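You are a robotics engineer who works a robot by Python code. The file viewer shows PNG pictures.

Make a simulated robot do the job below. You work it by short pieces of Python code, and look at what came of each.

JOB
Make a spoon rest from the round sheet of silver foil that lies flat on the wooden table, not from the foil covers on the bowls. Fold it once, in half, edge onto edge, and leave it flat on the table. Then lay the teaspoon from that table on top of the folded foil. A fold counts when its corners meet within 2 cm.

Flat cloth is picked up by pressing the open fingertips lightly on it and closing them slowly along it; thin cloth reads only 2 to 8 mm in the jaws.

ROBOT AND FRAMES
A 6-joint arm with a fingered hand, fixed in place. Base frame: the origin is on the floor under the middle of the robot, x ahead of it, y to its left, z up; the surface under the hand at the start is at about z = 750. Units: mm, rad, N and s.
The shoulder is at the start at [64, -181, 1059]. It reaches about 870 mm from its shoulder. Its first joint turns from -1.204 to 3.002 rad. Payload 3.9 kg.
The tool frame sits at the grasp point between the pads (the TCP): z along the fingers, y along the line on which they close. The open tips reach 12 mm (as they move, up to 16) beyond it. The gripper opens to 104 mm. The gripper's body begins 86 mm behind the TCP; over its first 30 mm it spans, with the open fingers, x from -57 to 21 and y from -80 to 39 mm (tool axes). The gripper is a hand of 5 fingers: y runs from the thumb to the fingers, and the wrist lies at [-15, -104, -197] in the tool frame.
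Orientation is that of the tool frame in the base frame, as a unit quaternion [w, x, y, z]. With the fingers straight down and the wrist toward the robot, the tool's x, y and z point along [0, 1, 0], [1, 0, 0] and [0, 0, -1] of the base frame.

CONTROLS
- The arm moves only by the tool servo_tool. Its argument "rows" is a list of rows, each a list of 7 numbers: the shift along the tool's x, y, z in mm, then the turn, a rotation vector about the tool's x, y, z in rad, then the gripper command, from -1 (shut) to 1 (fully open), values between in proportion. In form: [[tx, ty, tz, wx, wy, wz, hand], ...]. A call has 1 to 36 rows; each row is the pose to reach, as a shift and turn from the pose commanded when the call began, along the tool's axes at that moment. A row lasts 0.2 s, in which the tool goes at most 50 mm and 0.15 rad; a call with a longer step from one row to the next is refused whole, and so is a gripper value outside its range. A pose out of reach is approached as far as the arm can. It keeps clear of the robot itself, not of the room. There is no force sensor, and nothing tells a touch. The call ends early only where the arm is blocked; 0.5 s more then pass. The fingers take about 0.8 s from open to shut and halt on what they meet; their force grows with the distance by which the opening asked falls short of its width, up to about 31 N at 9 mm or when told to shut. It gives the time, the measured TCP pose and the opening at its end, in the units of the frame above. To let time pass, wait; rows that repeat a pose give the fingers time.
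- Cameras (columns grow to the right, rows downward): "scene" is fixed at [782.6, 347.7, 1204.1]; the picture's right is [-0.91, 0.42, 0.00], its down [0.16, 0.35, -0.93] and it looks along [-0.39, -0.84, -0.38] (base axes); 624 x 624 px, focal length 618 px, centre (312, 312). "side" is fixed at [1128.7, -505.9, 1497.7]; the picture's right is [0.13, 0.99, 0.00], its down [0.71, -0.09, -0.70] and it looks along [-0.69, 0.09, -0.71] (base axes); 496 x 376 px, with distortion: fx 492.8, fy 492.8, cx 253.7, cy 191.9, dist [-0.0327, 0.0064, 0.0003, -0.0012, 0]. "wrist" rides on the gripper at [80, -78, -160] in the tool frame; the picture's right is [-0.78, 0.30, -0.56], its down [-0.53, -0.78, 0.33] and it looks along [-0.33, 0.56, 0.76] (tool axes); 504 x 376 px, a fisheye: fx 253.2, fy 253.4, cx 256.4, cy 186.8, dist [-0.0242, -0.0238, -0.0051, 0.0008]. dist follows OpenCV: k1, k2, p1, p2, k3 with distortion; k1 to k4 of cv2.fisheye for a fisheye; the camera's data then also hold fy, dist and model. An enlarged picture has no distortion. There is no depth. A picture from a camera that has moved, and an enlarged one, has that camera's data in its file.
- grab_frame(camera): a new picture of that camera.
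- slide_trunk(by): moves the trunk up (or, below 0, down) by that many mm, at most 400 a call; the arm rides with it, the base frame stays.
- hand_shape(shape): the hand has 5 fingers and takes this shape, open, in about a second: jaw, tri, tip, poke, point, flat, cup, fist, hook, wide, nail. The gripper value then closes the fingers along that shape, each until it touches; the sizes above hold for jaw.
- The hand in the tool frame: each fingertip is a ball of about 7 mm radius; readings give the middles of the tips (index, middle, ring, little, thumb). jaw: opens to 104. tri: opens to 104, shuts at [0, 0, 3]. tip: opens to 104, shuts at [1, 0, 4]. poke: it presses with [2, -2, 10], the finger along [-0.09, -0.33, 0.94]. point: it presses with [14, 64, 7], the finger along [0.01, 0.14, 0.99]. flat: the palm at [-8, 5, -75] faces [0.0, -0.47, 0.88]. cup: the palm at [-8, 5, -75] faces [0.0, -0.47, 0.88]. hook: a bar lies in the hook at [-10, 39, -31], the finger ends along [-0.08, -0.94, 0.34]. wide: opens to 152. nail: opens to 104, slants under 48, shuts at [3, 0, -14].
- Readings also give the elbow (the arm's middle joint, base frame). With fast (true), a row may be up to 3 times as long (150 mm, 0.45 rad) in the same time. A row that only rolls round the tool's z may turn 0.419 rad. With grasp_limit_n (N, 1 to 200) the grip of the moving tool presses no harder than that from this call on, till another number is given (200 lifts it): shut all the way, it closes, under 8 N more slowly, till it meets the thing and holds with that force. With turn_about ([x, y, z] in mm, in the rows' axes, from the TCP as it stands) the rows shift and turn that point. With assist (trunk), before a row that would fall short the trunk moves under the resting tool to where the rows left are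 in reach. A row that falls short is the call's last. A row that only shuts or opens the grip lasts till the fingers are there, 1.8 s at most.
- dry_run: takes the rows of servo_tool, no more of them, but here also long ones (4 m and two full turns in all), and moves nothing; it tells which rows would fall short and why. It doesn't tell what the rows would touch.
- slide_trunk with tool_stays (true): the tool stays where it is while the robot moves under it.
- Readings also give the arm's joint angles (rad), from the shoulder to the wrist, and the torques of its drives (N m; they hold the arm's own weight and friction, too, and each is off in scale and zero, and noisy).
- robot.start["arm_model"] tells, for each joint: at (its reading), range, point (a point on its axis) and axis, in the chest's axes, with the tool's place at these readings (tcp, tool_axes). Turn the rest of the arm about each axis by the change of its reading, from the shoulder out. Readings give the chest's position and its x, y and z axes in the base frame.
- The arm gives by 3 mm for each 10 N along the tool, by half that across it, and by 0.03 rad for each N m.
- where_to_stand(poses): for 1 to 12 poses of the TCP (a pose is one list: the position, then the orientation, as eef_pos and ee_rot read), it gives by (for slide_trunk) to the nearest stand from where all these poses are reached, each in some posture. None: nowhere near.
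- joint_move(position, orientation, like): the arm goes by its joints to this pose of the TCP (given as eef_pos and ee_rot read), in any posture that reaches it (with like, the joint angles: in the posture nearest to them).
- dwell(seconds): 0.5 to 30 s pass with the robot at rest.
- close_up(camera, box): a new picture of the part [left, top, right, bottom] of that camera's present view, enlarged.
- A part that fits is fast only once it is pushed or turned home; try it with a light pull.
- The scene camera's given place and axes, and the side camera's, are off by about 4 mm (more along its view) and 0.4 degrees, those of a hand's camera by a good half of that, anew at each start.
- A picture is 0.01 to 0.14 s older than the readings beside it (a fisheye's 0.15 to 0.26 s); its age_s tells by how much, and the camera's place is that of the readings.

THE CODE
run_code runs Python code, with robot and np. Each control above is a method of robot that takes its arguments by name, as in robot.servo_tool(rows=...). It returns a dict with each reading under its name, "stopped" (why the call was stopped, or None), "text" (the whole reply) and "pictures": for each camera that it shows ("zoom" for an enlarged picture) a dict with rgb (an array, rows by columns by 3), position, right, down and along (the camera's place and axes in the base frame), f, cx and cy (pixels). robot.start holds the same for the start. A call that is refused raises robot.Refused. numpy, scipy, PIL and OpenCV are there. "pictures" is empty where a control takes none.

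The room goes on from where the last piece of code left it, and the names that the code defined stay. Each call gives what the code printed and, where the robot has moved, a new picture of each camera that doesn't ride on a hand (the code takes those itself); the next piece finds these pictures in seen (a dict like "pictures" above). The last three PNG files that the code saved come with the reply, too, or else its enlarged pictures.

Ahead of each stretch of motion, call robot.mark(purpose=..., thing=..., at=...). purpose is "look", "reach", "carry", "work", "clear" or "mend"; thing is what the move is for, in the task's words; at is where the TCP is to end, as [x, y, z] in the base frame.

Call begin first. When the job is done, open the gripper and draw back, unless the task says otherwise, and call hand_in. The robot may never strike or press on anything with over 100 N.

Request:
begin()

```text
The code runs in /workdir/runs/start0.
clock: 0.0
eef_pos: [515.0, -498.8, 938.9]
ee_rot: [0.0, 0.707, 0.707, -0.001]
grip_width: 103.3
shape: jaw
fingertips: [[5.6, 58.1, 3.5], [-11.0, 59.4, 3.7], [-28.0, 58.8, 0.3], [-42.2, 57.4, -19.3], [0.0, -59.3, 1.8]]
joint angles: [0.634, 1.306, 0.0, 1.841, 1.255, -1.429, 0.262]
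joint torques: [7.6, 15.15, 0.37, 2.29, -0.98, 0.73, -0.19]
elbow: [127.5, -500.1, 995.8]
trunk travel left (down, up): [-175.0, 282.0]
chest position: [26.8, -4.6, 1066.1]
chest axes: [[0.9781, 0.0009, -0.2081], [0.0, 1.0, 0.0042], [0.2081, -0.0041, 0.9781]]
at 0 s; pictures: scene, side
```

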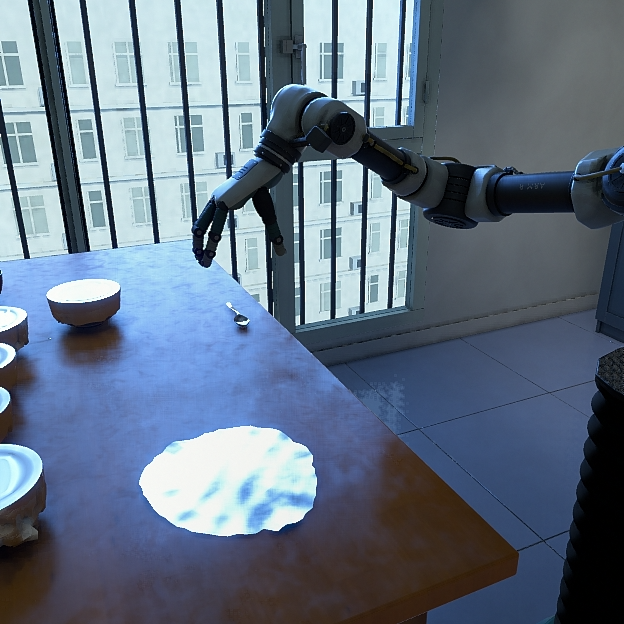

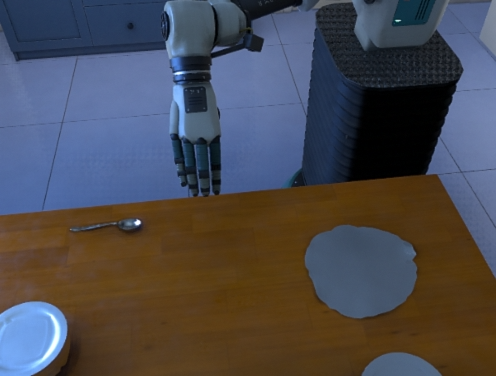

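```python
import numpy as np, cv2, json
from PIL import Image
print(robot.start.keys())
print({k:v for k,v in robot.start.items() if k not in('pictures','text')})
for k,p in robot.start['pictures'].items():
    print(k,{a:b for a,b in p.items() if a!='rgb'})
z1=robot.close_up(camera='scene',box=[120,380,340,600])
z2=robot.close_up(camera='side',box=[285,205,435,335])
z3=robot.close_up(camera='side',box=[60,180,160,270])
for z in (z1,z2,z3):
    print(z['text']); print({a:b for a,b in z['pictures']['zoom'].items() if a!='rgb'}, z['pictures']['zoom']['rgb'].shape)
```

```text
dict_keys(['stopped', 'text', 'clock', 'eef_pos', 'ee_rot', 'grip_width', 'shape', 'fingertips', 'joint angles', 'joint torques', 'elbow', 'trunk travel left (down, up)', 'chest position', 'chest axes', 'pictures', 'arm_model'])
{'stopped': None, 'clock': 0.0, 'eef_pos': [515.0, -498.8, 938.9], 'ee_rot': [0.0, 0.707, 0.707, -0.001], 'grip_width': 103.3, 'shape': 'jaw', 'fingertips': [[5.6, 58.1, 3.5], [-11.0, 59.4, 3.7], [-28.0, 58.8, 0.3], [-42.2, 57.4, -19.3], [0.0, -59.3, 1.8]], 'joint angles': [0.634, 1.306, 0.0, 1.841, 1.255, -1.429, 0.262], 'joint torques': [7.6, 15.15, 0.37, 2.29, -0.98, 0.73, -0.19], 'elbow': [127.5, -500.1, 995.8], 'trunk travel left (down, up)': [-175.0, 282.0], 'chest position': [26.8, -4.6, 1066.1], 'chest axes': [[0.9781, 0.0009, -0.2081], [0.0, 1.0, 0.0042], [0.2081, -0.0041, 0.9781]], 'arm_model': {'at': [0.63425, 1.30603, 0.0, 1.84167, 1.25576, -1.42942, 0.26215], 'range': [[-1.15192, 2.96706], [-0.40143, 2.56563], [0.0, 0.0], [0.03491, 2.51327], [-2.86234, 2.86234], [-2.00713, 2.00713], [-3.00197, 3.00197]], 'point': [[37.8, -107.2, 1.2], [37.7, -176.9, 1.5], [53.1, -272.8, -19.0], [112.9, -496.6, -49.1], [194.9, -499.1, 10.6], [356.5, -505.1, 152.4], [398.1, -505.4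, 116.4]], 'axis': [[-0.0009, -1.0, 0.0041], [-0.8044, -0.0017, -0.5941], [0.0, 0.0, 0.0], [-0.5736, -0.258, 0.7774], [0.7337, 0.2602, 0.6277], [0.1685, -0.9646, 0.2029], [0.7551, -0.0059, -0.6556]], 'slides': [False, False, False, False, False, False, False], 'tcp': [499.8, -491.5, -18.8], 'tool_axes': [[0.0014, 1.0, -0.0074], [0.978, 0.0002, 0.2084], [0.2084, -0.0076, -0.978]]}}
scene {'position': array([ 782.6,  347.7, 1204.1]), 'right': array([-0.9084,  0.4182,  0.    ]), 'down': array([ 0.1589,  0.3452, -0.925 ]), 'along': array([-0.3868, -0.8402, -0.3801]), 'f': 617.5, 'cx': 312.0, 'cy': 312.0, 'age_s': 0.023}
wrist {'position': array([ 435.3, -418.5, 1096.7]), 'right': array([ 0.2974, -0.7767,  0.5553]), 'down': array([-0.7768, -0.5349, -0.3322]), 'along': array([ 0.555 , -0.3326, -0.7624]), 'f': 253.2, 'cx': 256.4, 'cy': 186.8, 'fy': 253.4, 'dist': array([-0.0242, -0.0238, -0.0051,  0.0008]), 'model': 'fisheye', 'age_s': 0.2}
side {'position': array([1128.7, -505.9, 1497.7]), 'right': array([0.1292, 0.9916, 0.    ]), 'down': array([ 0.709 , -0.0923, -0.6992]), 'along': array([-0.6933,  0.0903, -0.715 ]), 'f': 492.8, 'cx': 253.7, 'cy': 191.9, 'fy': 492.8, 'dist': array([-0.0327,  0.0064,  0.0003, -0.0012,  0.    ]), 'model': 'radial', 'age_s': 0.046}
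2.84 times; it has an f, cx and cy of its own
{'position': array([ 782.6,  347.7, 1204.1]), 'right': array([-0.9084,  0.4182,  0.    ]), 'down': array([ 0.1589,  0.3452, -0.925 ]), 'along': array([-0.3868, -0.8402, -0.3801]), 'f': 1751.4, 'cx': 544.6, 'cy': -192.9, 'age_s': 0.023} (624, 624, 3)
2.86 times; it has an f, cx and cy of its own
{'position': array([1128.7, -505.9, 1497.7]), 'right': array([0.1292, 0.9916, 0.    ]), 'down': array([ 0.709 , -0.0923, -0.6992]), 'along': array([-0.6933,  0.0903, -0.715 ]), 'f': 1410.7, 'cx': -58.6, 'cy': -37.5, 'age_s': 0.046} (375, 496, 3)
4.15 times; it has an f, cx and cy of its own
{'position': array([1128.7, -505.9, 1497.7]), 'right': array([0.1292, 0.9916, 0.    ]), 'down': array([ 0.709 , -0.0923, -0.6992]), 'along': array([-0.6933,  0.0903, -0.715 ]), 'f': 2043.8, 'cx': 845.7, 'cy': 49.7, 'age_s': 0.046} (375, 496, 3)
at 0 s; pictures: 002_zoom.png, 003_zoom.png, 004_zoom.png
```

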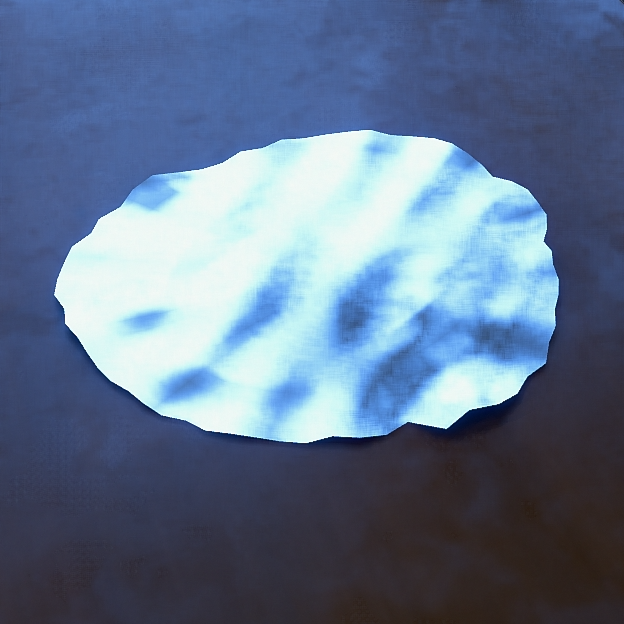

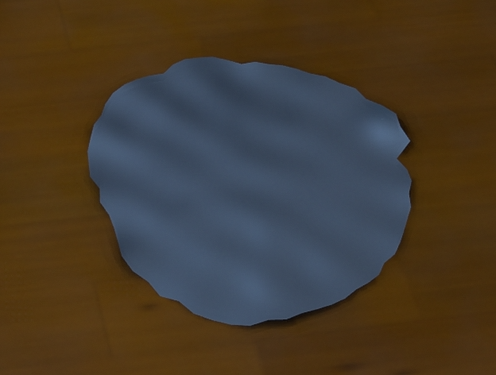

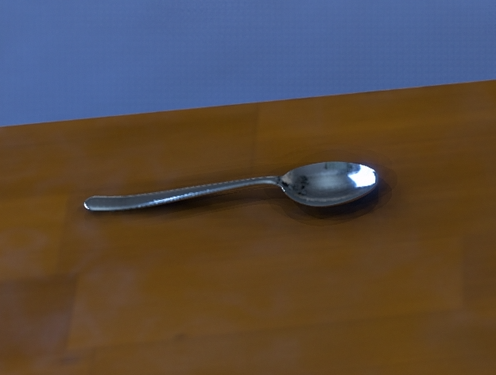

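```python
from scipy.spatial.transform import Rotation as Rot
def ray(p,uv):
    uv=np.atleast_2d(np.array(uv,float))
    fx=p['f'];fy=p.get('fy',fx)
    K=np.array([[fx,0,p['cx']],[0,fy,p['cy']],[0,0,1]])
    m=p.get('model')
    if m=='fisheye':
        n=cv2.fisheye.undistortPoints(uv.reshape(-1,1,2),K,np.array(p['dist'],float)).reshape(-1,2)
    elif m=='radial':
        n=cv2.undistortPoints(uv.reshape(-1,1,2),K,np.array(p['dist'],float)).reshape(-1,2)
    else:
        n=(uv-[p['cx'],p['cy']])/[fx,fy]
    d=n[:,:1]*p['right']+n[:,1:]*p['down']+p['along']
    return d/np.linalg.norm(d,axis=1,keepdims=True)
def onz(p,uv,z=750):
    d=ray(p,uv); t=(z-p['position'][2])/d[:,2]
    return p['position']+d*t[:,None]
def proj(p,X):
    X=np.atleast_2d(np.array(X,float))-p['position']
    c=np.stack([X@p['right'],X@p['down'],X@p['along']],1)
    fx=p['f'];fy=p.get('fy',fx)
    K=np.array([[fx,0,p['cx']],[0,fy,p['cy']],[0,0,1]])
    m=p.get('model')
    if m=='fisheye':
        return cv2.fisheye.projectPoints(c.reshape(-1,1,3),np.zeros(3),np.zeros(3),K,np.array(p['dist'],float))[0].reshape(-1,2)
    if m=='radial':
        return cv2.projectPoints(c.reshape(-1,1,3),np.zeros(3),np.zeros(3),K,np.array(p['dist'],float))[0].reshape(-1,2)
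    return c[:,:2]/c[:,2:]*[fx,fy]+[p['cx'],p['cy']]
def tri(*pairs):
    A=np.zeros((3,3));b=np.zeros(3);ds=[]
    for p,uv in pairs:
        d=ray(p,uv)[0];M=np.eye(3)-np.outer(d,d);A+=M;b+=M@p['position'];ds.append((M,p['position']))
    X=np.linalg.solve(A,b)
    return X,[float(np.linalg.norm(M@(X-o))) for M,o in ds]
def ortho(p,x0,x1,y0,y1,z=750,s=3):
    # top view: up = +x, left = +y
    xs=np.arange(x1,x0,-1/s);ys=np.arange(y1,y0,-1/s)
    XX,YY=np.meshgrid(xs,ys,indexing='ij')
    P=np.stack([XX.ravel(),YY.ravel(),np.full(XX.size,z)],1)
    uv=proj(p,P).astype(np.float32).reshape(len(xs),len(ys),2)
    return cv2.remap(np.ascontiguousarray(p['rgb']),uv[...,0],uv[...,1],cv2.INTER_CUBIC)
def save(n,a): Image.fromarray(a).save(n)
S0=robot.start['pictures']
Z1,Z2,Z3=[z['pictures']['zoom'] for z in (z1,z2,z3)]
def contour(mask):
    cs,_=cv2.findContours(mask.astype(np.uint8),cv2.RETR_EXTERNAL,cv2.CHAIN_APPROX_NONE)
    return max(cs,key=cv2.contourArea).reshape(-1,2)
a=Z2['rgb'].astype(int); m2=(a[...,2]-a[...,0])>5
c2=contour(m2)
a=Z1['rgb'].astype(int); m1=(a[...,1]>125)
m1=cv2.morphologyEx(m1.astype(np.uint8),cv2.MORPH_CLOSE,np.ones((5,5)))
c1=contour(m1)
import matplotlib
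```

```text
Traceback (most recent call last):
  File "code2", line 54, in <module>
    import matplotlib
ModuleNotFoundError: No module named 'matplotlib'
at 0 s; pictures: none, as the robot has not moved
```

```python
P1=onz(Z1,c1);P2=onz(Z2,c2)
print(P1.min(0),P1.max(0),P1.mean(0));print(P2.min(0),P2.max(0),P2.mean(0))
print('table corner',tri((S0['scene'],[518,552]),(S0['side'],[438,175])))
o1=ortho(Z1,380,700,-370,-50,s=2);o2=ortho(Z2,380,700,-370,-50,s=2)
save('o.png',np.hstack([o1,o2]))
save('w.png',cv2.resize(S0['wrist']['rgb'],None,fx=2,fy=2,interpolation=cv2.INTER_CUBIC))
print(onz(Z3,[[85,204],[280,182],[378,180]]))
print(onz(S0['side'],[[0,215],[438,175],[495,275]]))
```

```text
[ 514.6373886  -337.24070457  750.        ] [ 719.8914535 -127.7810105  750.       ] [ 617.9042866  -231.00619452  750.        ]
[ 518.6456714  -341.06129302  750.        ] [ 725.32315143 -126.27889717  750.        ] [ 623.04907006 -239.33301808  750.        ]
table corner (array([3.99759504e+02, 7.32791797e-01, 7.49060391e+02]), [2.7378803774061438, 2.737880377406201])
[[ 458.83518376 -784.1650198   750.        ]
 [ 456.82131021 -692.8966893   750.        ]
 [ 461.63139464 -646.17254657  750.        ]]
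[[ 4.02111834e+02 -9.33626424e+02  7.50000000e+02]
 [ 4.04472479e+02 -9.78546969e-01  7.50000000e+02]
 [ 6.72601834e+02  7.74084940e-01  7.50000000e+02]]
at 0 s; pictures: o.png, w.png
```

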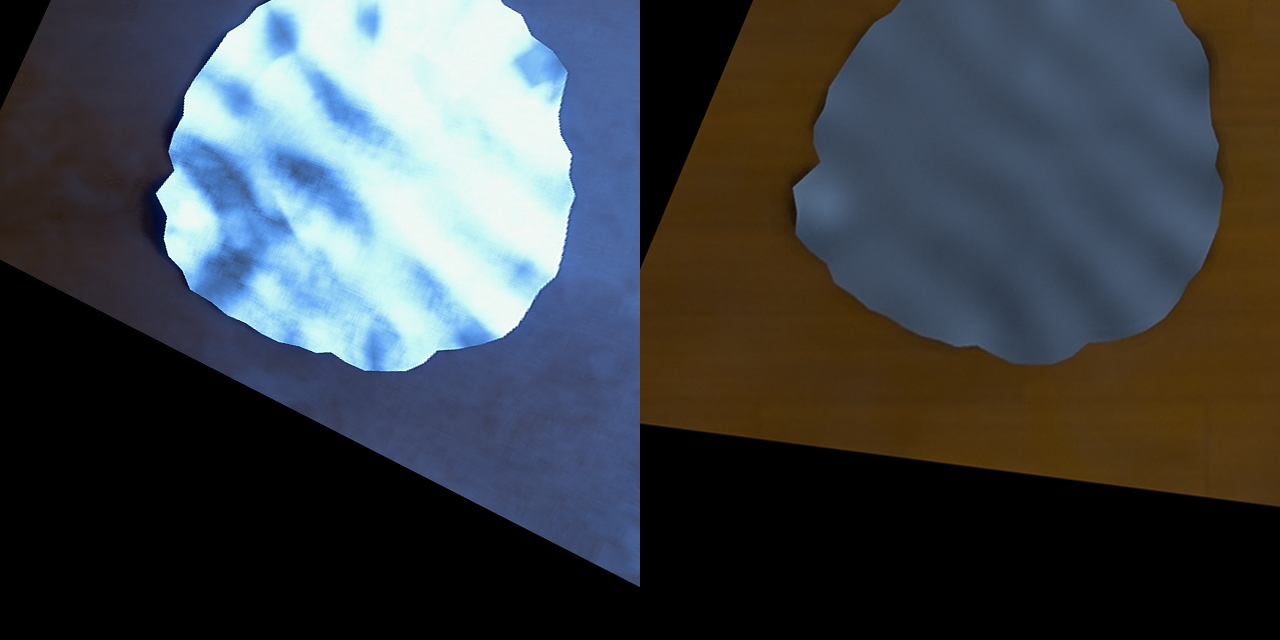

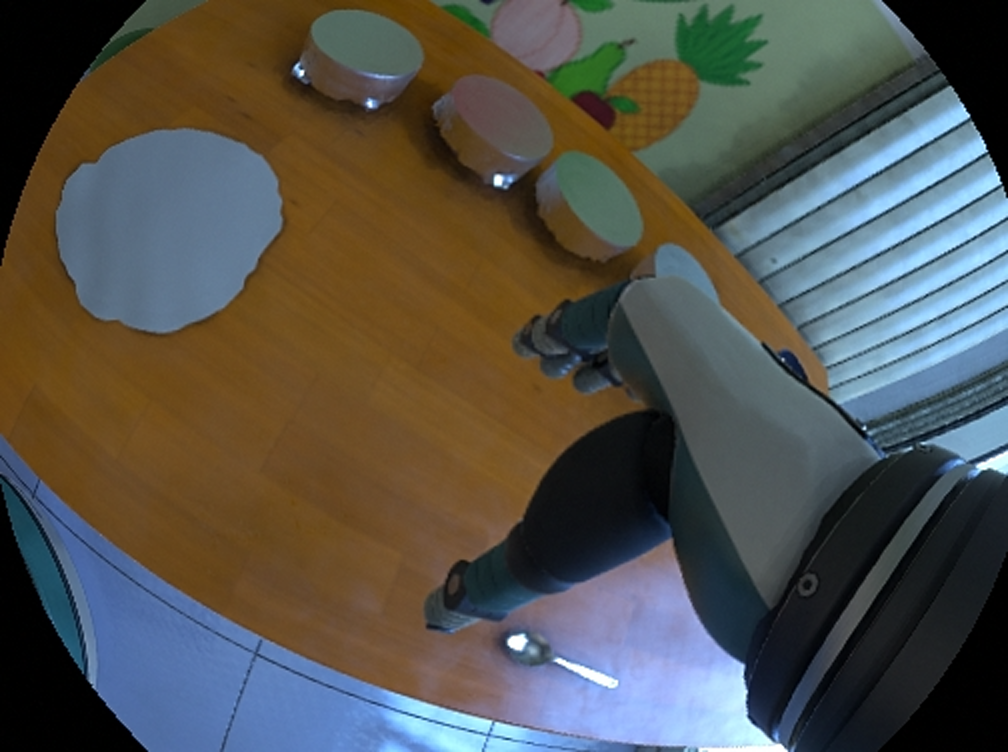

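```python
def zoom(cam,box): return robot.close_up(camera=cam,box=[int(b) for b in box])['pictures']['zoom']
ZA=zoom('scene',[225,450,329,554]);ZB=zoom('scene',[130,445,234,549]);ZC=zoom('scene',[225,405,329,509]);ZD=zoom('scene',[130,405,234,509])
save('a.png',np.vstack([np.hstack([ZD['rgb'],ZC['rgb']]),np.hstack([ZB['rgb'],ZA['rgb']])]))
ZE=zoom('side',[350,215,432,277]);ZF=zoom('side',[290,215,372,277]);ZG=zoom('side',[350,265,432,327]);ZH=zoom('side',[290,265,372,327])
def gam(a,g=0.6): return (255*(a/255.)**g).astype(np.uint8)
save('b.png',gam(np.vstack([np.hstack([ZF['rgb'],ZE['rgb']]),np.hstack([ZH['rgb'],ZG['rgb']])])))
o1=ortho(Z1,490,750,-365,-105,s=2.5);o2=ortho(Z2,490,750,-365,-105,s=2.5)
save('o.png',np.hstack([o1,gam(o2)]))
```

```text
at 0 s; pictures: a.png, b.png, o.png
```

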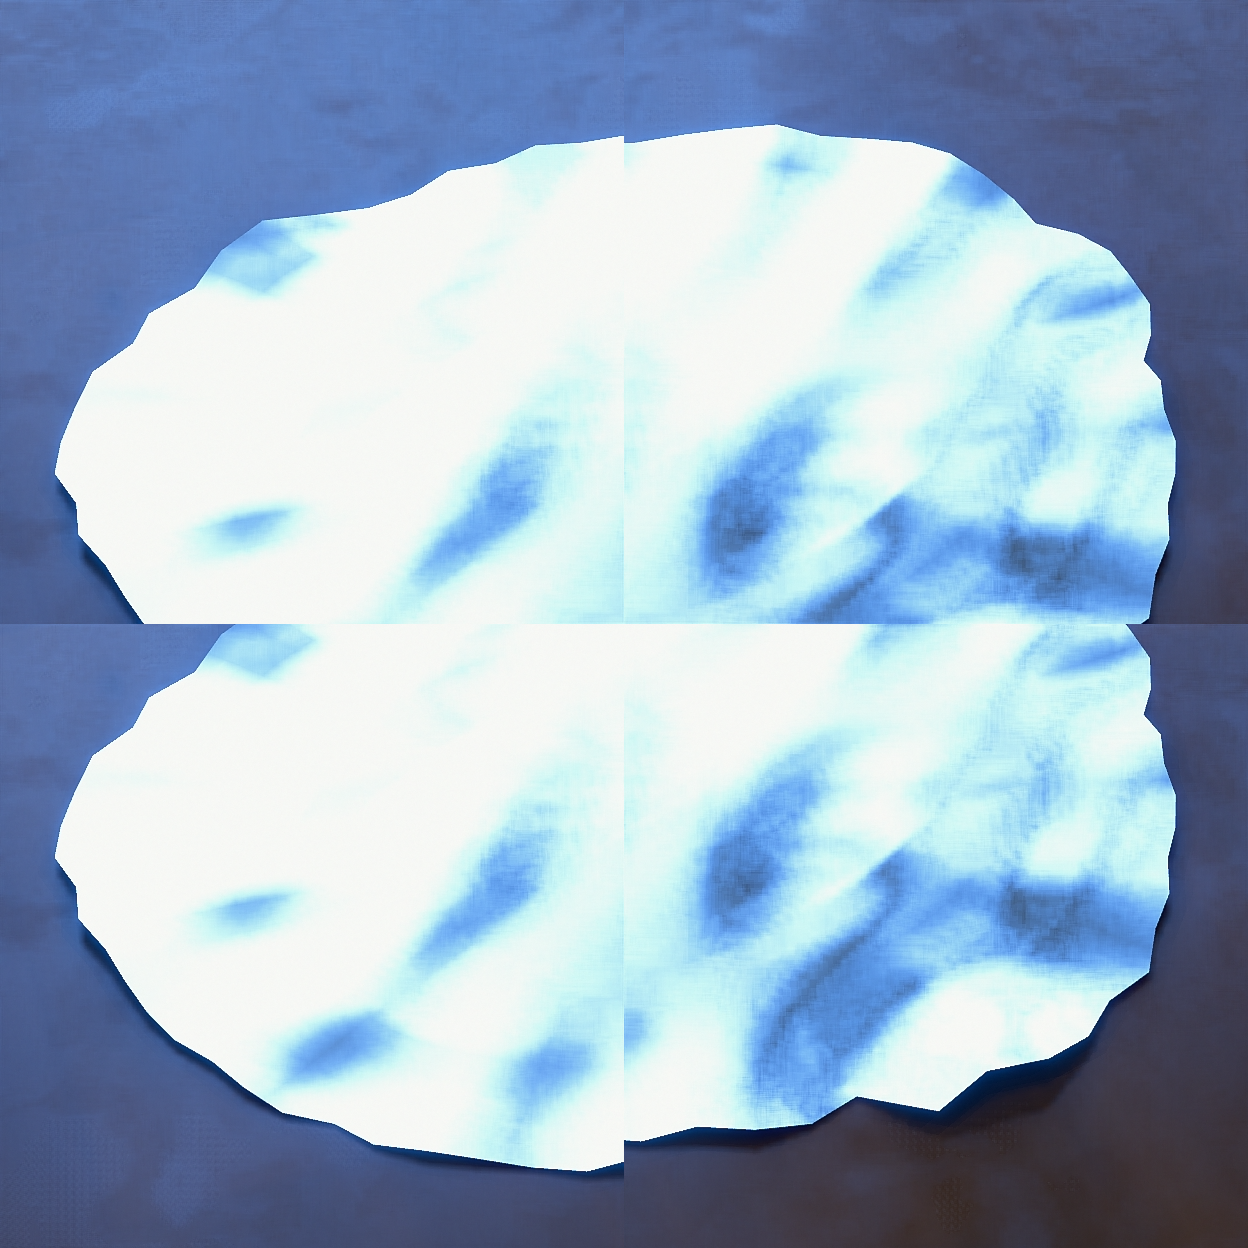

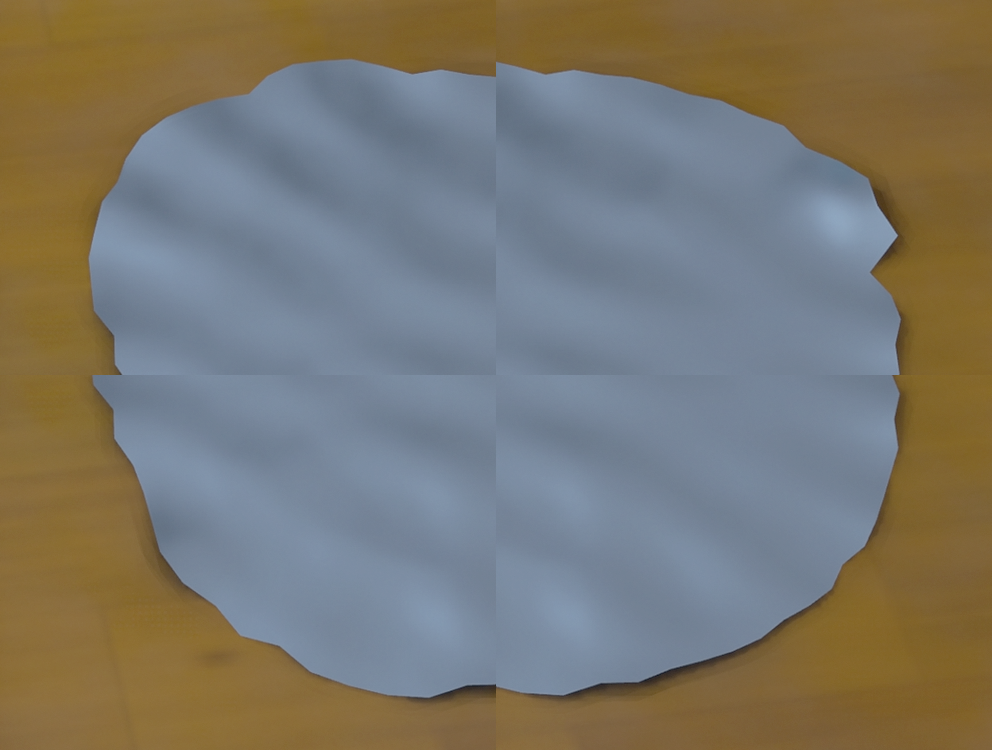

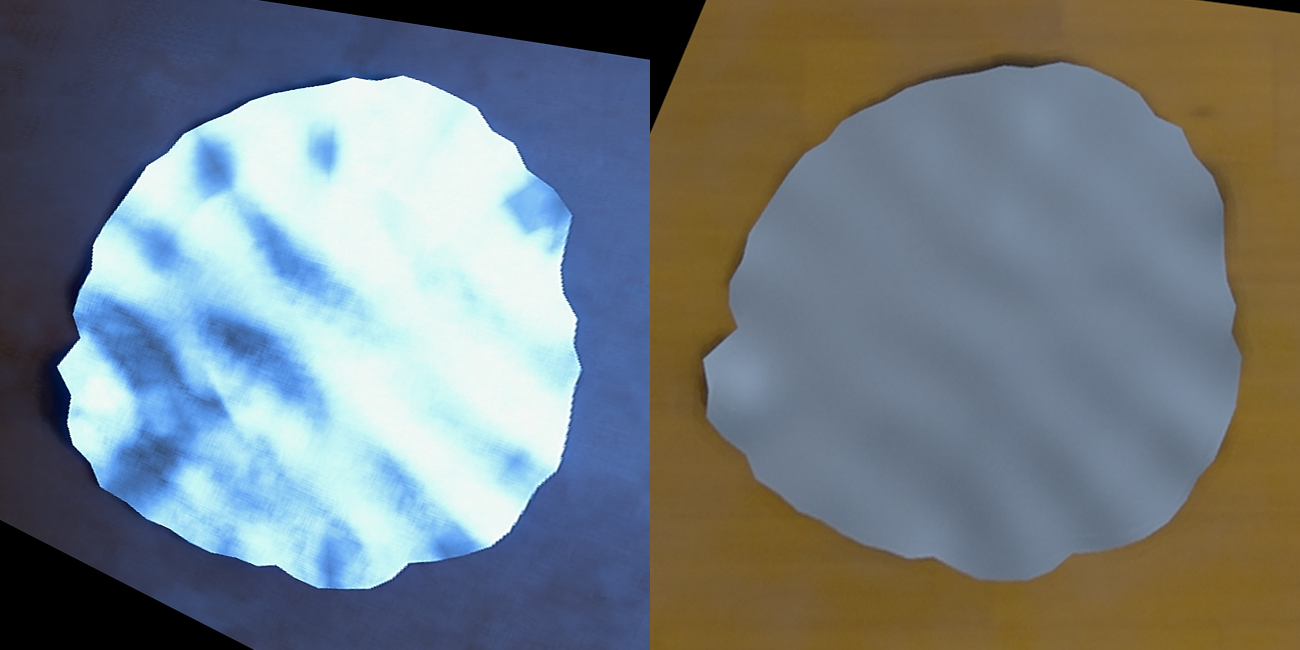

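```python
prs=[((232,473),(374,272)),((315,487),(401,236)),((363,447),(381,206)),((427,434),(372,178)),((465,412),(342,160)),((486,376),(309,147)),((525,348),(288,126))]
for a,b in prs:
    X,e=tri((ZA,a),(ZE,b));print(X.round(1),np.round(e,1))
print('others')
for (pa,a),(pb,b) in [((ZC,(520,360)),(ZF,(412,74))),((ZC,(412,223)),(ZF,(249,94))),((ZD,(263,221)),(ZH,(160,552-375))),((ZD,(55,473)),(ZH,(429,697-375))),((ZD,(93,372)),(ZH,(312,672-375))),((ZD,(149,314)),(ZH,(241,635-375))),((ZB,(282,1112-624)),(ZG,(832-496,589-375))),((ZB,(373,1144-624)),(ZG,(865-496,546-375)))]:
    X,e=tri((pa,a),(pb,b));print(X.round(1),np.round(e,1))
ZS=zoom('scene',[205,280,275,350]); ZS2=zoom('side',[66,195,148,257])
save('a.png',ZS['rgb']);save('b.png',gam(ZS2['rgb']))
```

```text
[ 615.7 -138.5  747.2] [1.5 1.5]
[ 605.  -126.3  749.9] [1.7 1.7]
[ 594.6 -129.6  752.2] [1.5 1.5]
[ 583.  -128.2  751.9] [1.6 1.6]
[ 573.  -133.8  749. ] [1.2 1.2]
[ 565.4 -142.   747.8] [1.4 1.4]
[ 555.9 -145.8  747.8] [1.5 1.5]
others
[ 524.1 -217.   747.4] [1.3 1.3]
[ 524.3 -272.1  746.1] [1.4 1.4]
[ 665.5 -333.7  748.2] [2.1 2.1]
[ 721.4 -268.2  746.9] [2.3 2.3]
[ 708.5 -298.8  745.8] [2.4 2.4]
[ 693.8 -315.8  744.6] [2.1 2.1]
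[ 697.9 -180.   747. ] [2.2 2.2]
[ 685.4 -165.3  747.3] [2. 2.]
at 0 s; pictures: a.png, b.png
```

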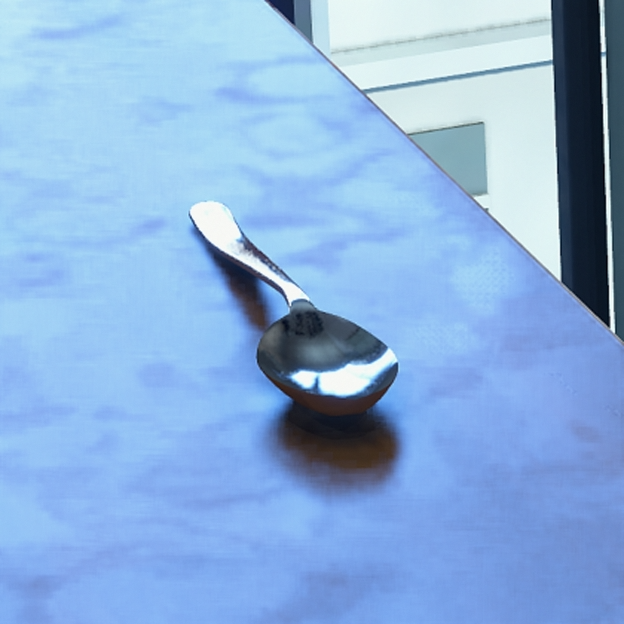

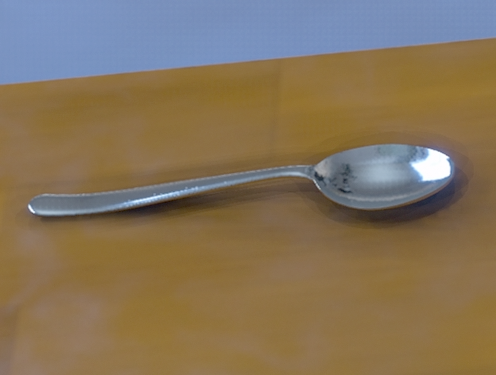

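```python
def mosaic(ps,x0,x1,y0,y1,z,s):
    acc=None
    for p in ps:
        o=ortho(p,x0,x1,y0,y1,z,s).astype(float)
        q=dict(p);h,w=p['rgb'].shape[:2]
        wy=np.minimum(np.arange(h),np.arange(h)[::-1])[:,None];wx=np.minimum(np.arange(w),np.arange(w)[::-1])[None]
        q['rgb']=np.clip(np.minimum(wy,wx)-3,0,60).astype(np.float32)
        m=np.clip(ortho(q,x0,x1,y0,y1,z,s),0,None)[...,None]
        acc=(o*m,m) if acc is None else (acc[0]+o*m,acc[1]+m)
    return (acc[0]/np.maximum(acc[1],1e-6))
M1=mosaic([ZA,ZB,ZC,ZD],500,740,-355,-115,747,5)
M2=mosaic([ZE,ZF,ZG,ZH],500,740,-355,-115,747,5)
r=M1[...,0]
g=cv2.GaussianBlur(r,(0,0),2.5)
gx=cv2.Sobel(g,cv2.CV_64F,1,0);gy=cv2.Sobel(g,cv2.CV_64F,0,1)
mag=np.hypot(gx,gy)
save('a.png',np.clip((255-r)**0.5*18,0,255).astype(np.uint8))
b=M2.mean(2);g=cv2.GaussianBlur(b,(0,0),5)
L=cv2.Laplacian(g,cv2.CV_64F)
save('b.png',np.clip(128+L*4000,0,255).astype(np.uint8))
```

```text
code6:18: RuntimeWarning: invalid value encountered in sqrt
  save('a.png',np.clip((255-r)**0.5*18,0,255).astype(np.uint8))
code6:18: RuntimeWarning: invalid value encountered in cast
  save('a.png',np.clip((255-r)**0.5*18,0,255).astype(np.uint8))
at 0 s; pictures: a.png, b.png
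```

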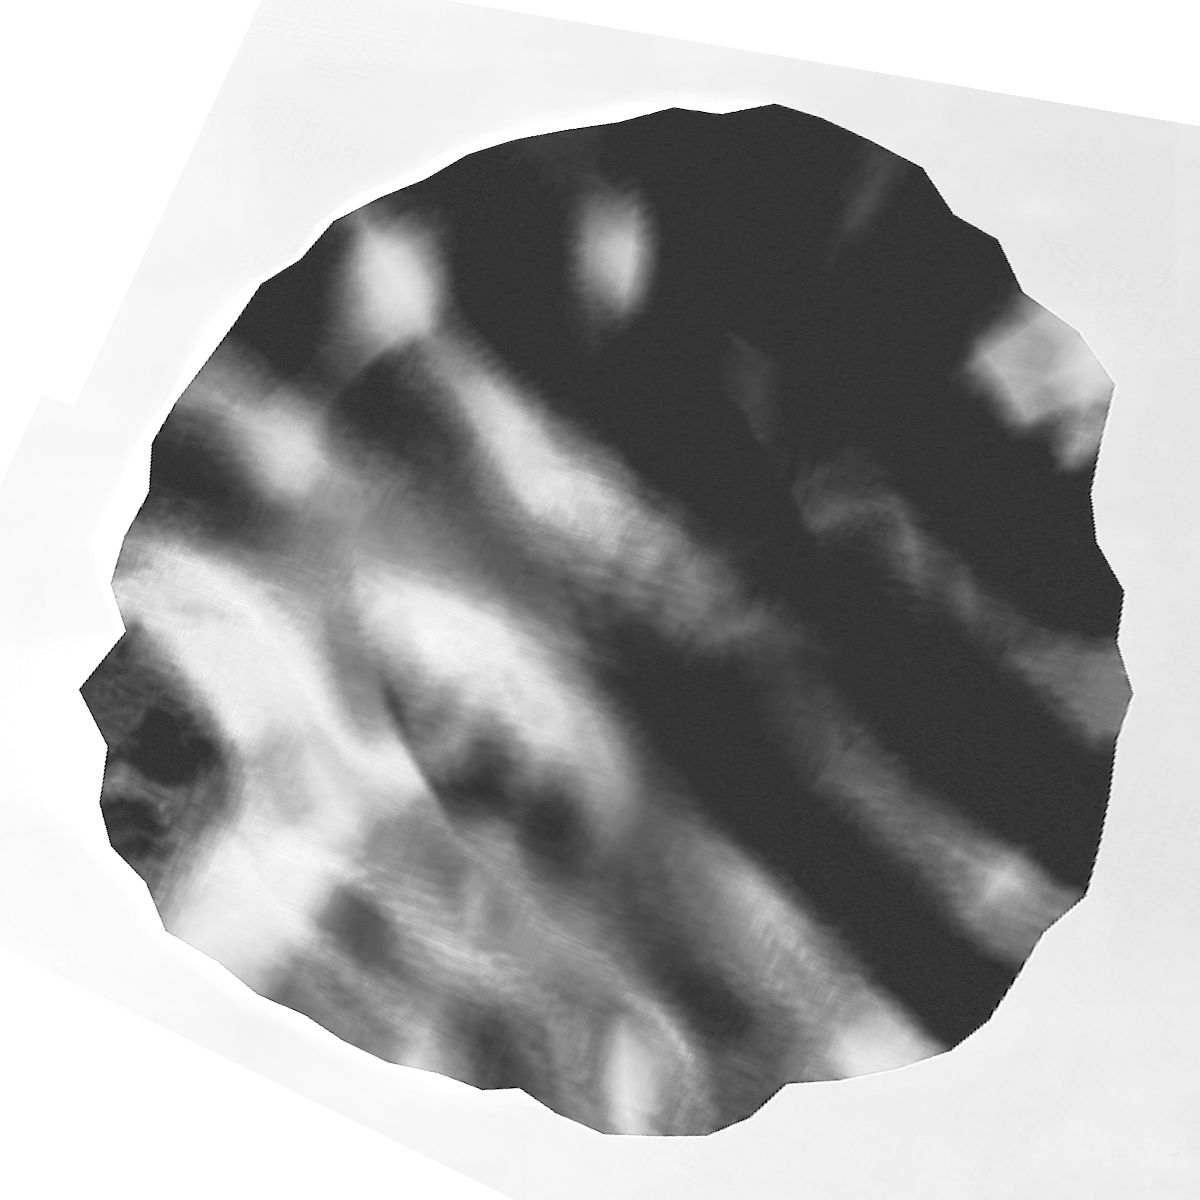

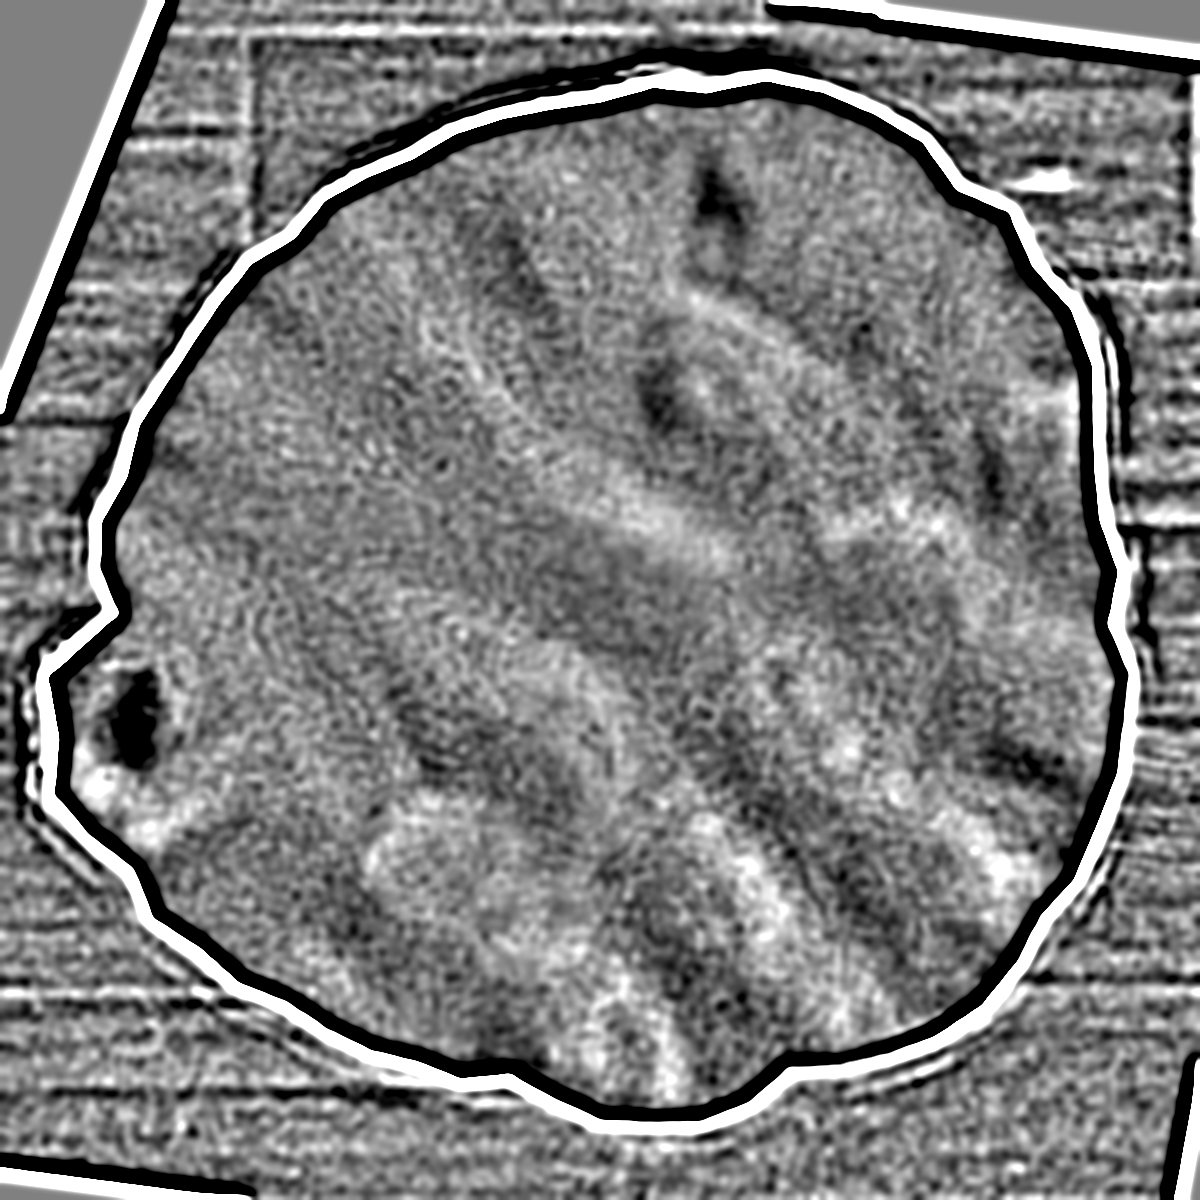

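```python
def Rq(q): return Rot.from_quat([q[1],q[2],q[3],q[0]])
def qR(R): q=R.as_quat(); return [float(q[3]),float(q[0]),float(q[1]),float(q[2])]
R0=Rot.from_matrix(np.array([[0,1,0],[1,0,0],[0,0,-1]]).T)
def ori(az,tilt=0,roll=0):
    # az: azimuth of tool y (deg); tilt>0: fingers point toward +tool y azimuth (wrist goes down on the thumb side)
    return Rot.from_euler('z',az,degrees=True)*Rot.from_euler('y',-tilt,degrees=True)*Rot.from_euler('x',roll,degrees=True)*R0
cur={'p':np.array(robot.start['eef_pos']),'R':Rq(robot.start['ee_rot']),'g':1.0}
def mkrows(poses):
    rows=[]
    for p,R,g in poses:
        t=cur['R'].inv().apply(np.array(p,float)-cur['p']); w=(cur['R'].inv()*R).as_rotvec()
        rows.append([*map(float,t),*map(float,w),float(g)])
    return rows
print(ori(0,35).apply([0,0,1]))
C=np.array([621,-235.])
def u(az): return np.array([np.cos(np.radians(az)),np.sin(np.radians(az))])
for az in (104,90,75,45,0):
    ps=[([*(C+u(az)*90),800],ori(az),0),([*(C+u(az)*90),757],ori(az),0),([*(C+u(az)*50),820],ori(az,10),0),([*(C),840],ori(az,20),0),([*(C-u(az)*50),820],ori(az,30),0),([*(C-u(az)*95),770],ori(az,35),0)]
    r=robot.dry_run(rows=mkrows(ps)); print(az,r['text'])
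```

```text
[ 0.57357644  0.         -0.81915204]
104 would fall short: row 1, 2, 3, 4, 5, 6 (row 1: joint 5 at its end (1 is at the shoulder); short by 120.0 mm and 0.559 rad; no clear posture reaches the last pose from here; with assist the robot looks for a place from which the rows are in reach)
fingertips at the last pose, as now bent (base frame): [[624.0, -280.0, 802.0], [640.0, -275.0, 802.0], [657.0, -273.0, 805.0], [675.0, -281.0, 820.0], [653.0, -372.0, 736.0]]
90 would fall short: row 1, 3, 5, 6 (row 1: joint 5 at its end (1 is at the shoulder); short by 80.0 mm and 0.314 rad; the last pose is in reach with the trunk moved by -100.0 mm; with assist the robot looks for a place from which the rows are in reach)
fingertips at the last pose, as now bent (base frame): [[613.0, -280.0, 802.0], [630.0, -279.0, 802.0], [647.0, -281.0, 805.0], [662.0, -294.0, 820.0], [619.0, -376.0, 736.0]]
75 every row is in reach
fingertips at the last pose, as now bent (base frame): [[601.0, -277.0, 802.0], [618.0, -280.0, 802.0], [634.0, -287.0, 805.0], [645.0, -303.0, 820.0], [582.0, -372.0, 736.0]]
45 every row is in reach
fingertips at the last pose, as now bent (base frame): [[582.0, -262.0, 802.0], [595.0, -273.0, 802.0], [606.0, -287.0, 805.0], [607.0, -307.0, 820.0], [518.0, -335.0, 736.0]]
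0 would fall short: row 5, 6 (row 5: the arm would meet the robot's body; short by 13.0 mm and 0.052 rad; another posture of the arm reaches the last pose; with assist the robot looks for a place from which the rows are in reach)
fingertips at the last pose, as now bent (base frame): [[573.0, -228.0, 802.0], [574.0, -245.0, 802.0], [572.0, -262.0, 805.0], [559.0, -277.0, 820.0], [477.0, -234.0, 736.0]]
at 0 s; pictures: scene, side
```

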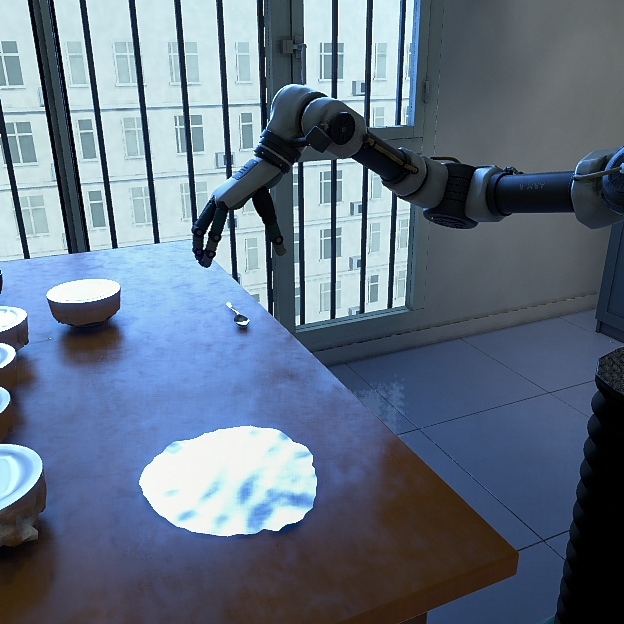

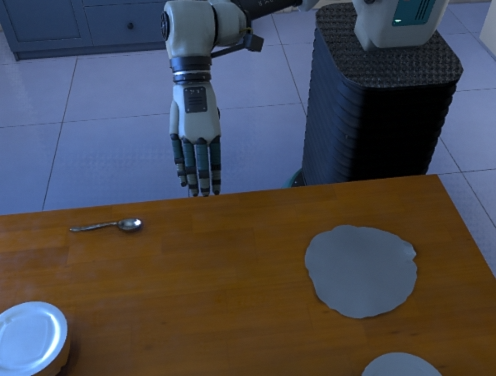

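```python
from scipy.optimize import least_squares
AM=robot.start['arm_model']
CH={'p':np.array(robot.start['chest position']),'A':np.array(robot.start['chest axes']).T}
def fk(q,ch=CH):
    R=np.eye(3);t=np.zeros(3);pts=[]
    for i in range(7):
        pt=np.array(AM['point'][i]);pts.append(ch['A']@(R@pt+t)+ch['p'])
        if i==2: continue
        ax=np.array(AM['axis'][i]);Ri=Rot.from_rotvec(ax/np.linalg.norm(ax)*(q[i]-AM['at'][i])).as_matrix()
        t=t+R@(pt-Ri@pt);R=R@Ri
    p=ch['A']@(R@np.array(AM['tcp'])+t)+ch['p'];Rt=ch['A']@R@np.array(AM['tool_axes']).T
    return p,Rot.from_matrix(Rt),np.array(pts)
idx=[0,1,3,4,5,6]
def ik(p,R,q0,ch=CH):
    def f(x):
        q=np.zeros(7);q[idx]=x;pp,RR,_=fk(q,ch)
        return np.r_[pp-p,200*(RR.inv()*R).as_rotvec()]
    s=least_squares(f,np.array(q0)[idx],method='lm');q=np.zeros(7);q[idx]=s.x
    return q,np.linalg.norm(s.fun)
q0=np.array(AM['at']);print(fk(q0)[0],fk(q0)[2].round(0))
def ori2(az,tilt=0,roll=0): return ori(az,tilt,roll)
np.set_printoptions(suppress=True,precision=2,linewidth=160)
for az,roll in ((104,0),(104,20),(104,35),(90,20),(75,0),(45,0),(20,0),(0,0)):
    print(az,roll,ori(az,0,roll).apply([0,0,1]))
    q=q0
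    for s,z,tl in ((90,800,0),(90,757,0),(50,820,10),(0,840,20),(-50,820,30),(-95,770,35)):
        q,e=ik(np.r_[C+u(az)*s,z],ori(az,tl,roll),q);print('  ',q[idx],round(e,1),fk(q)[2][3].round(0),fk(q)[2][5].round(0))
```

```text
[ 511.7421  -495.5731   941.63904] [[  64. -112. 1059.]
 [  64. -181. 1059.]
 [  75. -277. 1035.]
 [ 127. -501.  992.]
 [ 220. -504. 1034.]
 [ 407. -510. 1139.]
 [ 440. -510. 1095.]]
104 0 [ 0.  0. -1.]
   [ 1.14  0.04  1.23  0.83 -2.19 -1.36] 0.0 [ 348. -196.  887.] [ 639. -245.  997.]
   [ 1.09  0.04  1.18  0.77 -2.11 -1.45] 0.0 [ 339. -194.  873.] [ 639. -245.  954.]
   [ 1.24  0.19  1.04  1.08 -2.16 -1.39] 0.0 [ 359. -244.  919.] [ 657. -316.  996.]
   [ 1.56  0.29  0.37  1.06 -2.08 -1.72] 2.2 [ 381. -275. 1021.] [ 672. -391.  990.]
   [ 1.5   0.4   0.38  1.22 -2.06 -1.76] 36.5 [ 365. -310. 1003.] [ 644. -451.  955.]
   [ 1.41  0.46  0.39  1.26 -1.99 -1.86] 70.1 [ 351. -330.  979.] [ 616. -487.  910.]
104 20 [-0.33 -0.08 -0.94]
   [ 1.56 -0.    0.31  0.63 -2.07 -1.5 ] 1.3 [ 394. -180. 1017.] [ 702. -229.  981.]
   [ 1.5  -0.    0.31  0.61 -1.99 -1.55] 5.9 [ 390. -180.  997.] [ 695. -229.  940.]
   [ 1.57  0.11  0.35  0.81 -2.14 -1.53] 18.2 [ 392. -219. 1020.] [ 695. -296.  988.]
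   [ 1.57  0.24  0.37  0.98 -2.19 -1.55] 43.0 [ 385. -259. 1022.] [ 681. -365.  994.]
   [ 1.52  0.34  0.38  1.12 -2.18 -1.61] 76.1 [ 373. -293. 1007.] [ 657. -424.  965.]
   [ 1.44  0.41  0.38  1.13 -2.12 -1.73] 108.6 [ 361. -312.  986.] [ 633. -460.  925.]
104 35 [-0.56 -0.14 -0.82]
   [ 1.55 -0.02  0.32  0.63 -2.15 -1.36] 34.0 [ 393. -176. 1013.] [ 701. -222.  972.]
   [ 1.49 -0.02  0.31  0.6  -2.07 -1.41] 39.1 [ 390. -176.  993.] [ 695. -221.  934.]
   [ 1.56  0.09  0.35  0.8  -2.22 -1.39] 50.0 [ 392. -211. 1016.] [ 697. -283.  981.]
   [ 1.56  0.2   0.37  0.96 -2.29 -1.42] 73.8 [ 387. -249. 1019.] [ 685. -347.  989.]
   [ 1.52  0.3   0.38  1.07 -2.29 -1.5 ] 106.0 [ 377. -280. 1006.] [ 665. -402.  965.]
   [ 1.45  0.36  0.38  1.04 -2.22 -1.65] 138.0 [ 367. -298.  988.] [ 644. -438.  930.]
90 20 [-0.34  0.   -0.94]
   [ 1.56  0.03  0.32  0.7  -1.95 -1.31] 1.4 [ 393. -192. 1017.] [ 701. -249.  981.]
   [ 1.5   0.03  0.32  0.68 -1.88 -1.36] 6.0 [ 390. -192.  996.] [ 694. -249.  940.]
   [ 1.56  0.15  0.35  0.89 -2.02 -1.36] 8.2 [ 390. -232. 1017.] [ 691. -318.  983.]
   [ 1.55  0.28  0.38  1.08 -2.08 -1.39] 22.1 [ 380. -274. 1017.] [ 672. -390.  983.]
   [ 1.48  0.4   0.39  1.24 -2.09 -1.46] 45.8 [ 364. -311.  999.] [ 642. -452.  947.]
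   [ 1.39  0.48  0.39  1.29 -2.04 -1.58] 72.8 [ 348. -333.  975.] [ 611. -492.  902.]
75 0 [ 0.  0. -1.]
   [ 1.12  0.05  1.26  0.7  -1.91 -1.01] 0.0 [ 344. -198.  882.] [ 632. -253.  997.]
   [ 1.07  0.05  1.21  0.68 -1.83 -1.08] 0.0 [ 335. -197.  867.] [ 632. -253.  954.]
   [ 1.08  0.23  1.34  1.04 -1.87 -0.96] 0.0 [ 329. -258.  874.] [ 613. -323.  996.]
   [ 1.04  0.44  1.34  1.37 -1.79 -0.97] 0.0 [ 306. -321.  880.] [ 593. -399.  990.]
   [ 0.99  0.58  1.18  1.64 -1.72 -1.15] 0.0 [ 280. -364.  885.] [ 574. -470.  939.]
   [ 1.03  0.62  0.86  1.7  -1.76 -1.42] 0.0 [ 281. -374.  897.] [ 559. -523.  872.]
45 0 [ 0.  0. -1.]
   [ 1.1   0.04  1.28  0.48 -1.67 -0.64] 0.0 [ 340. -195.  874.] [ 621. -256.  997.]
   [ 1.04  0.04  1.23  0.48 -1.58 -0.68] 0.0 [ 329. -195.  859.] [ 621. -256.  954.]
   [ 0.94  0.2   1.57  0.75 -1.64 -0.56] 0.0 [ 304. -248.  839.] [ 570. -307.  996.]
   [ 0.77  0.46  1.79  1.08 -1.46 -0.46] 0.0 [ 247. -329.  824.] [ 515. -363.  990.]
   [ 0.5   0.77  1.87  1.45 -1.05 -0.56] 0.0 [ 162. -411.  840.] [ 463. -415.  939.]
   [ 0.28  0.95  1.81  1.82 -0.78 -0.87] 0.0 [ 108. -451.  869.] [ 424. -453.  872.]
20 0 [ 0.  0. -1.]
   [ 1.08  0.03  1.28  0.23 -1.53 -0.3 ] 0.0 [ 336. -190.  868.] [ 613. -254.  997.]
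   [ 1.02  0.03  1.24  0.24 -1.44 -0.32] 0.0 [ 324. -190.  853.] [ 613. -254.  954.]
   [ 0.88  0.11  1.65  0.36 -1.54 -0.24] 0.0 [ 292. -219.  821.] [ 544. -279.  996.]
   [ 0.67  0.28  1.97  0.53 -1.43 -0.12] 0.0 [ 233. -272.  787.] [ 471. -306.  990.]
   [ 0.34  0.51  2.17  0.65 -1.04  0.  ] 0.0 [ 132. -344.  777.] [ 401. -331.  939.]
   [ 0.03  0.67  2.19  0.63 -0.63  0.06] 0.0 [  47. -386.  797.] [ 350. -350.  872.]
0 0 [ 0.  0. -1.]
   [ 1.06  0.02  1.27  0.01 -1.48 -0.  ] 0.0 [ 333. -186.  864.] [ 607. -250.  997.]
   [ 1.    0.01  1.23  0.01 -1.38 -0.  ] 0.0 [ 321. -186.  849.] [ 607. -250.  954.]
   [ 0.86  0.02  1.65  0.02 -1.49  0.  ] 0.0 [ 289. -188.  815.] [ 534. -250.  996.]
   [ 0.67  0.03  1.98  0.02 -1.45  0.01] 0.0 [ 238. -191.  776.] [ 455. -250.  990.]
   [ 0.38  0.04  2.21  0.02 -1.21  0.02] 0.0 [ 151. -194.  738.] [ 382. -250.  939.]
   [ 0.1   0.04  2.27  0.01 -0.9   0.03] 0.0 [  58. -196.  727.] [ 327. -250.  872.]
at 0 s; pictures: none, as the robot has not moved
```

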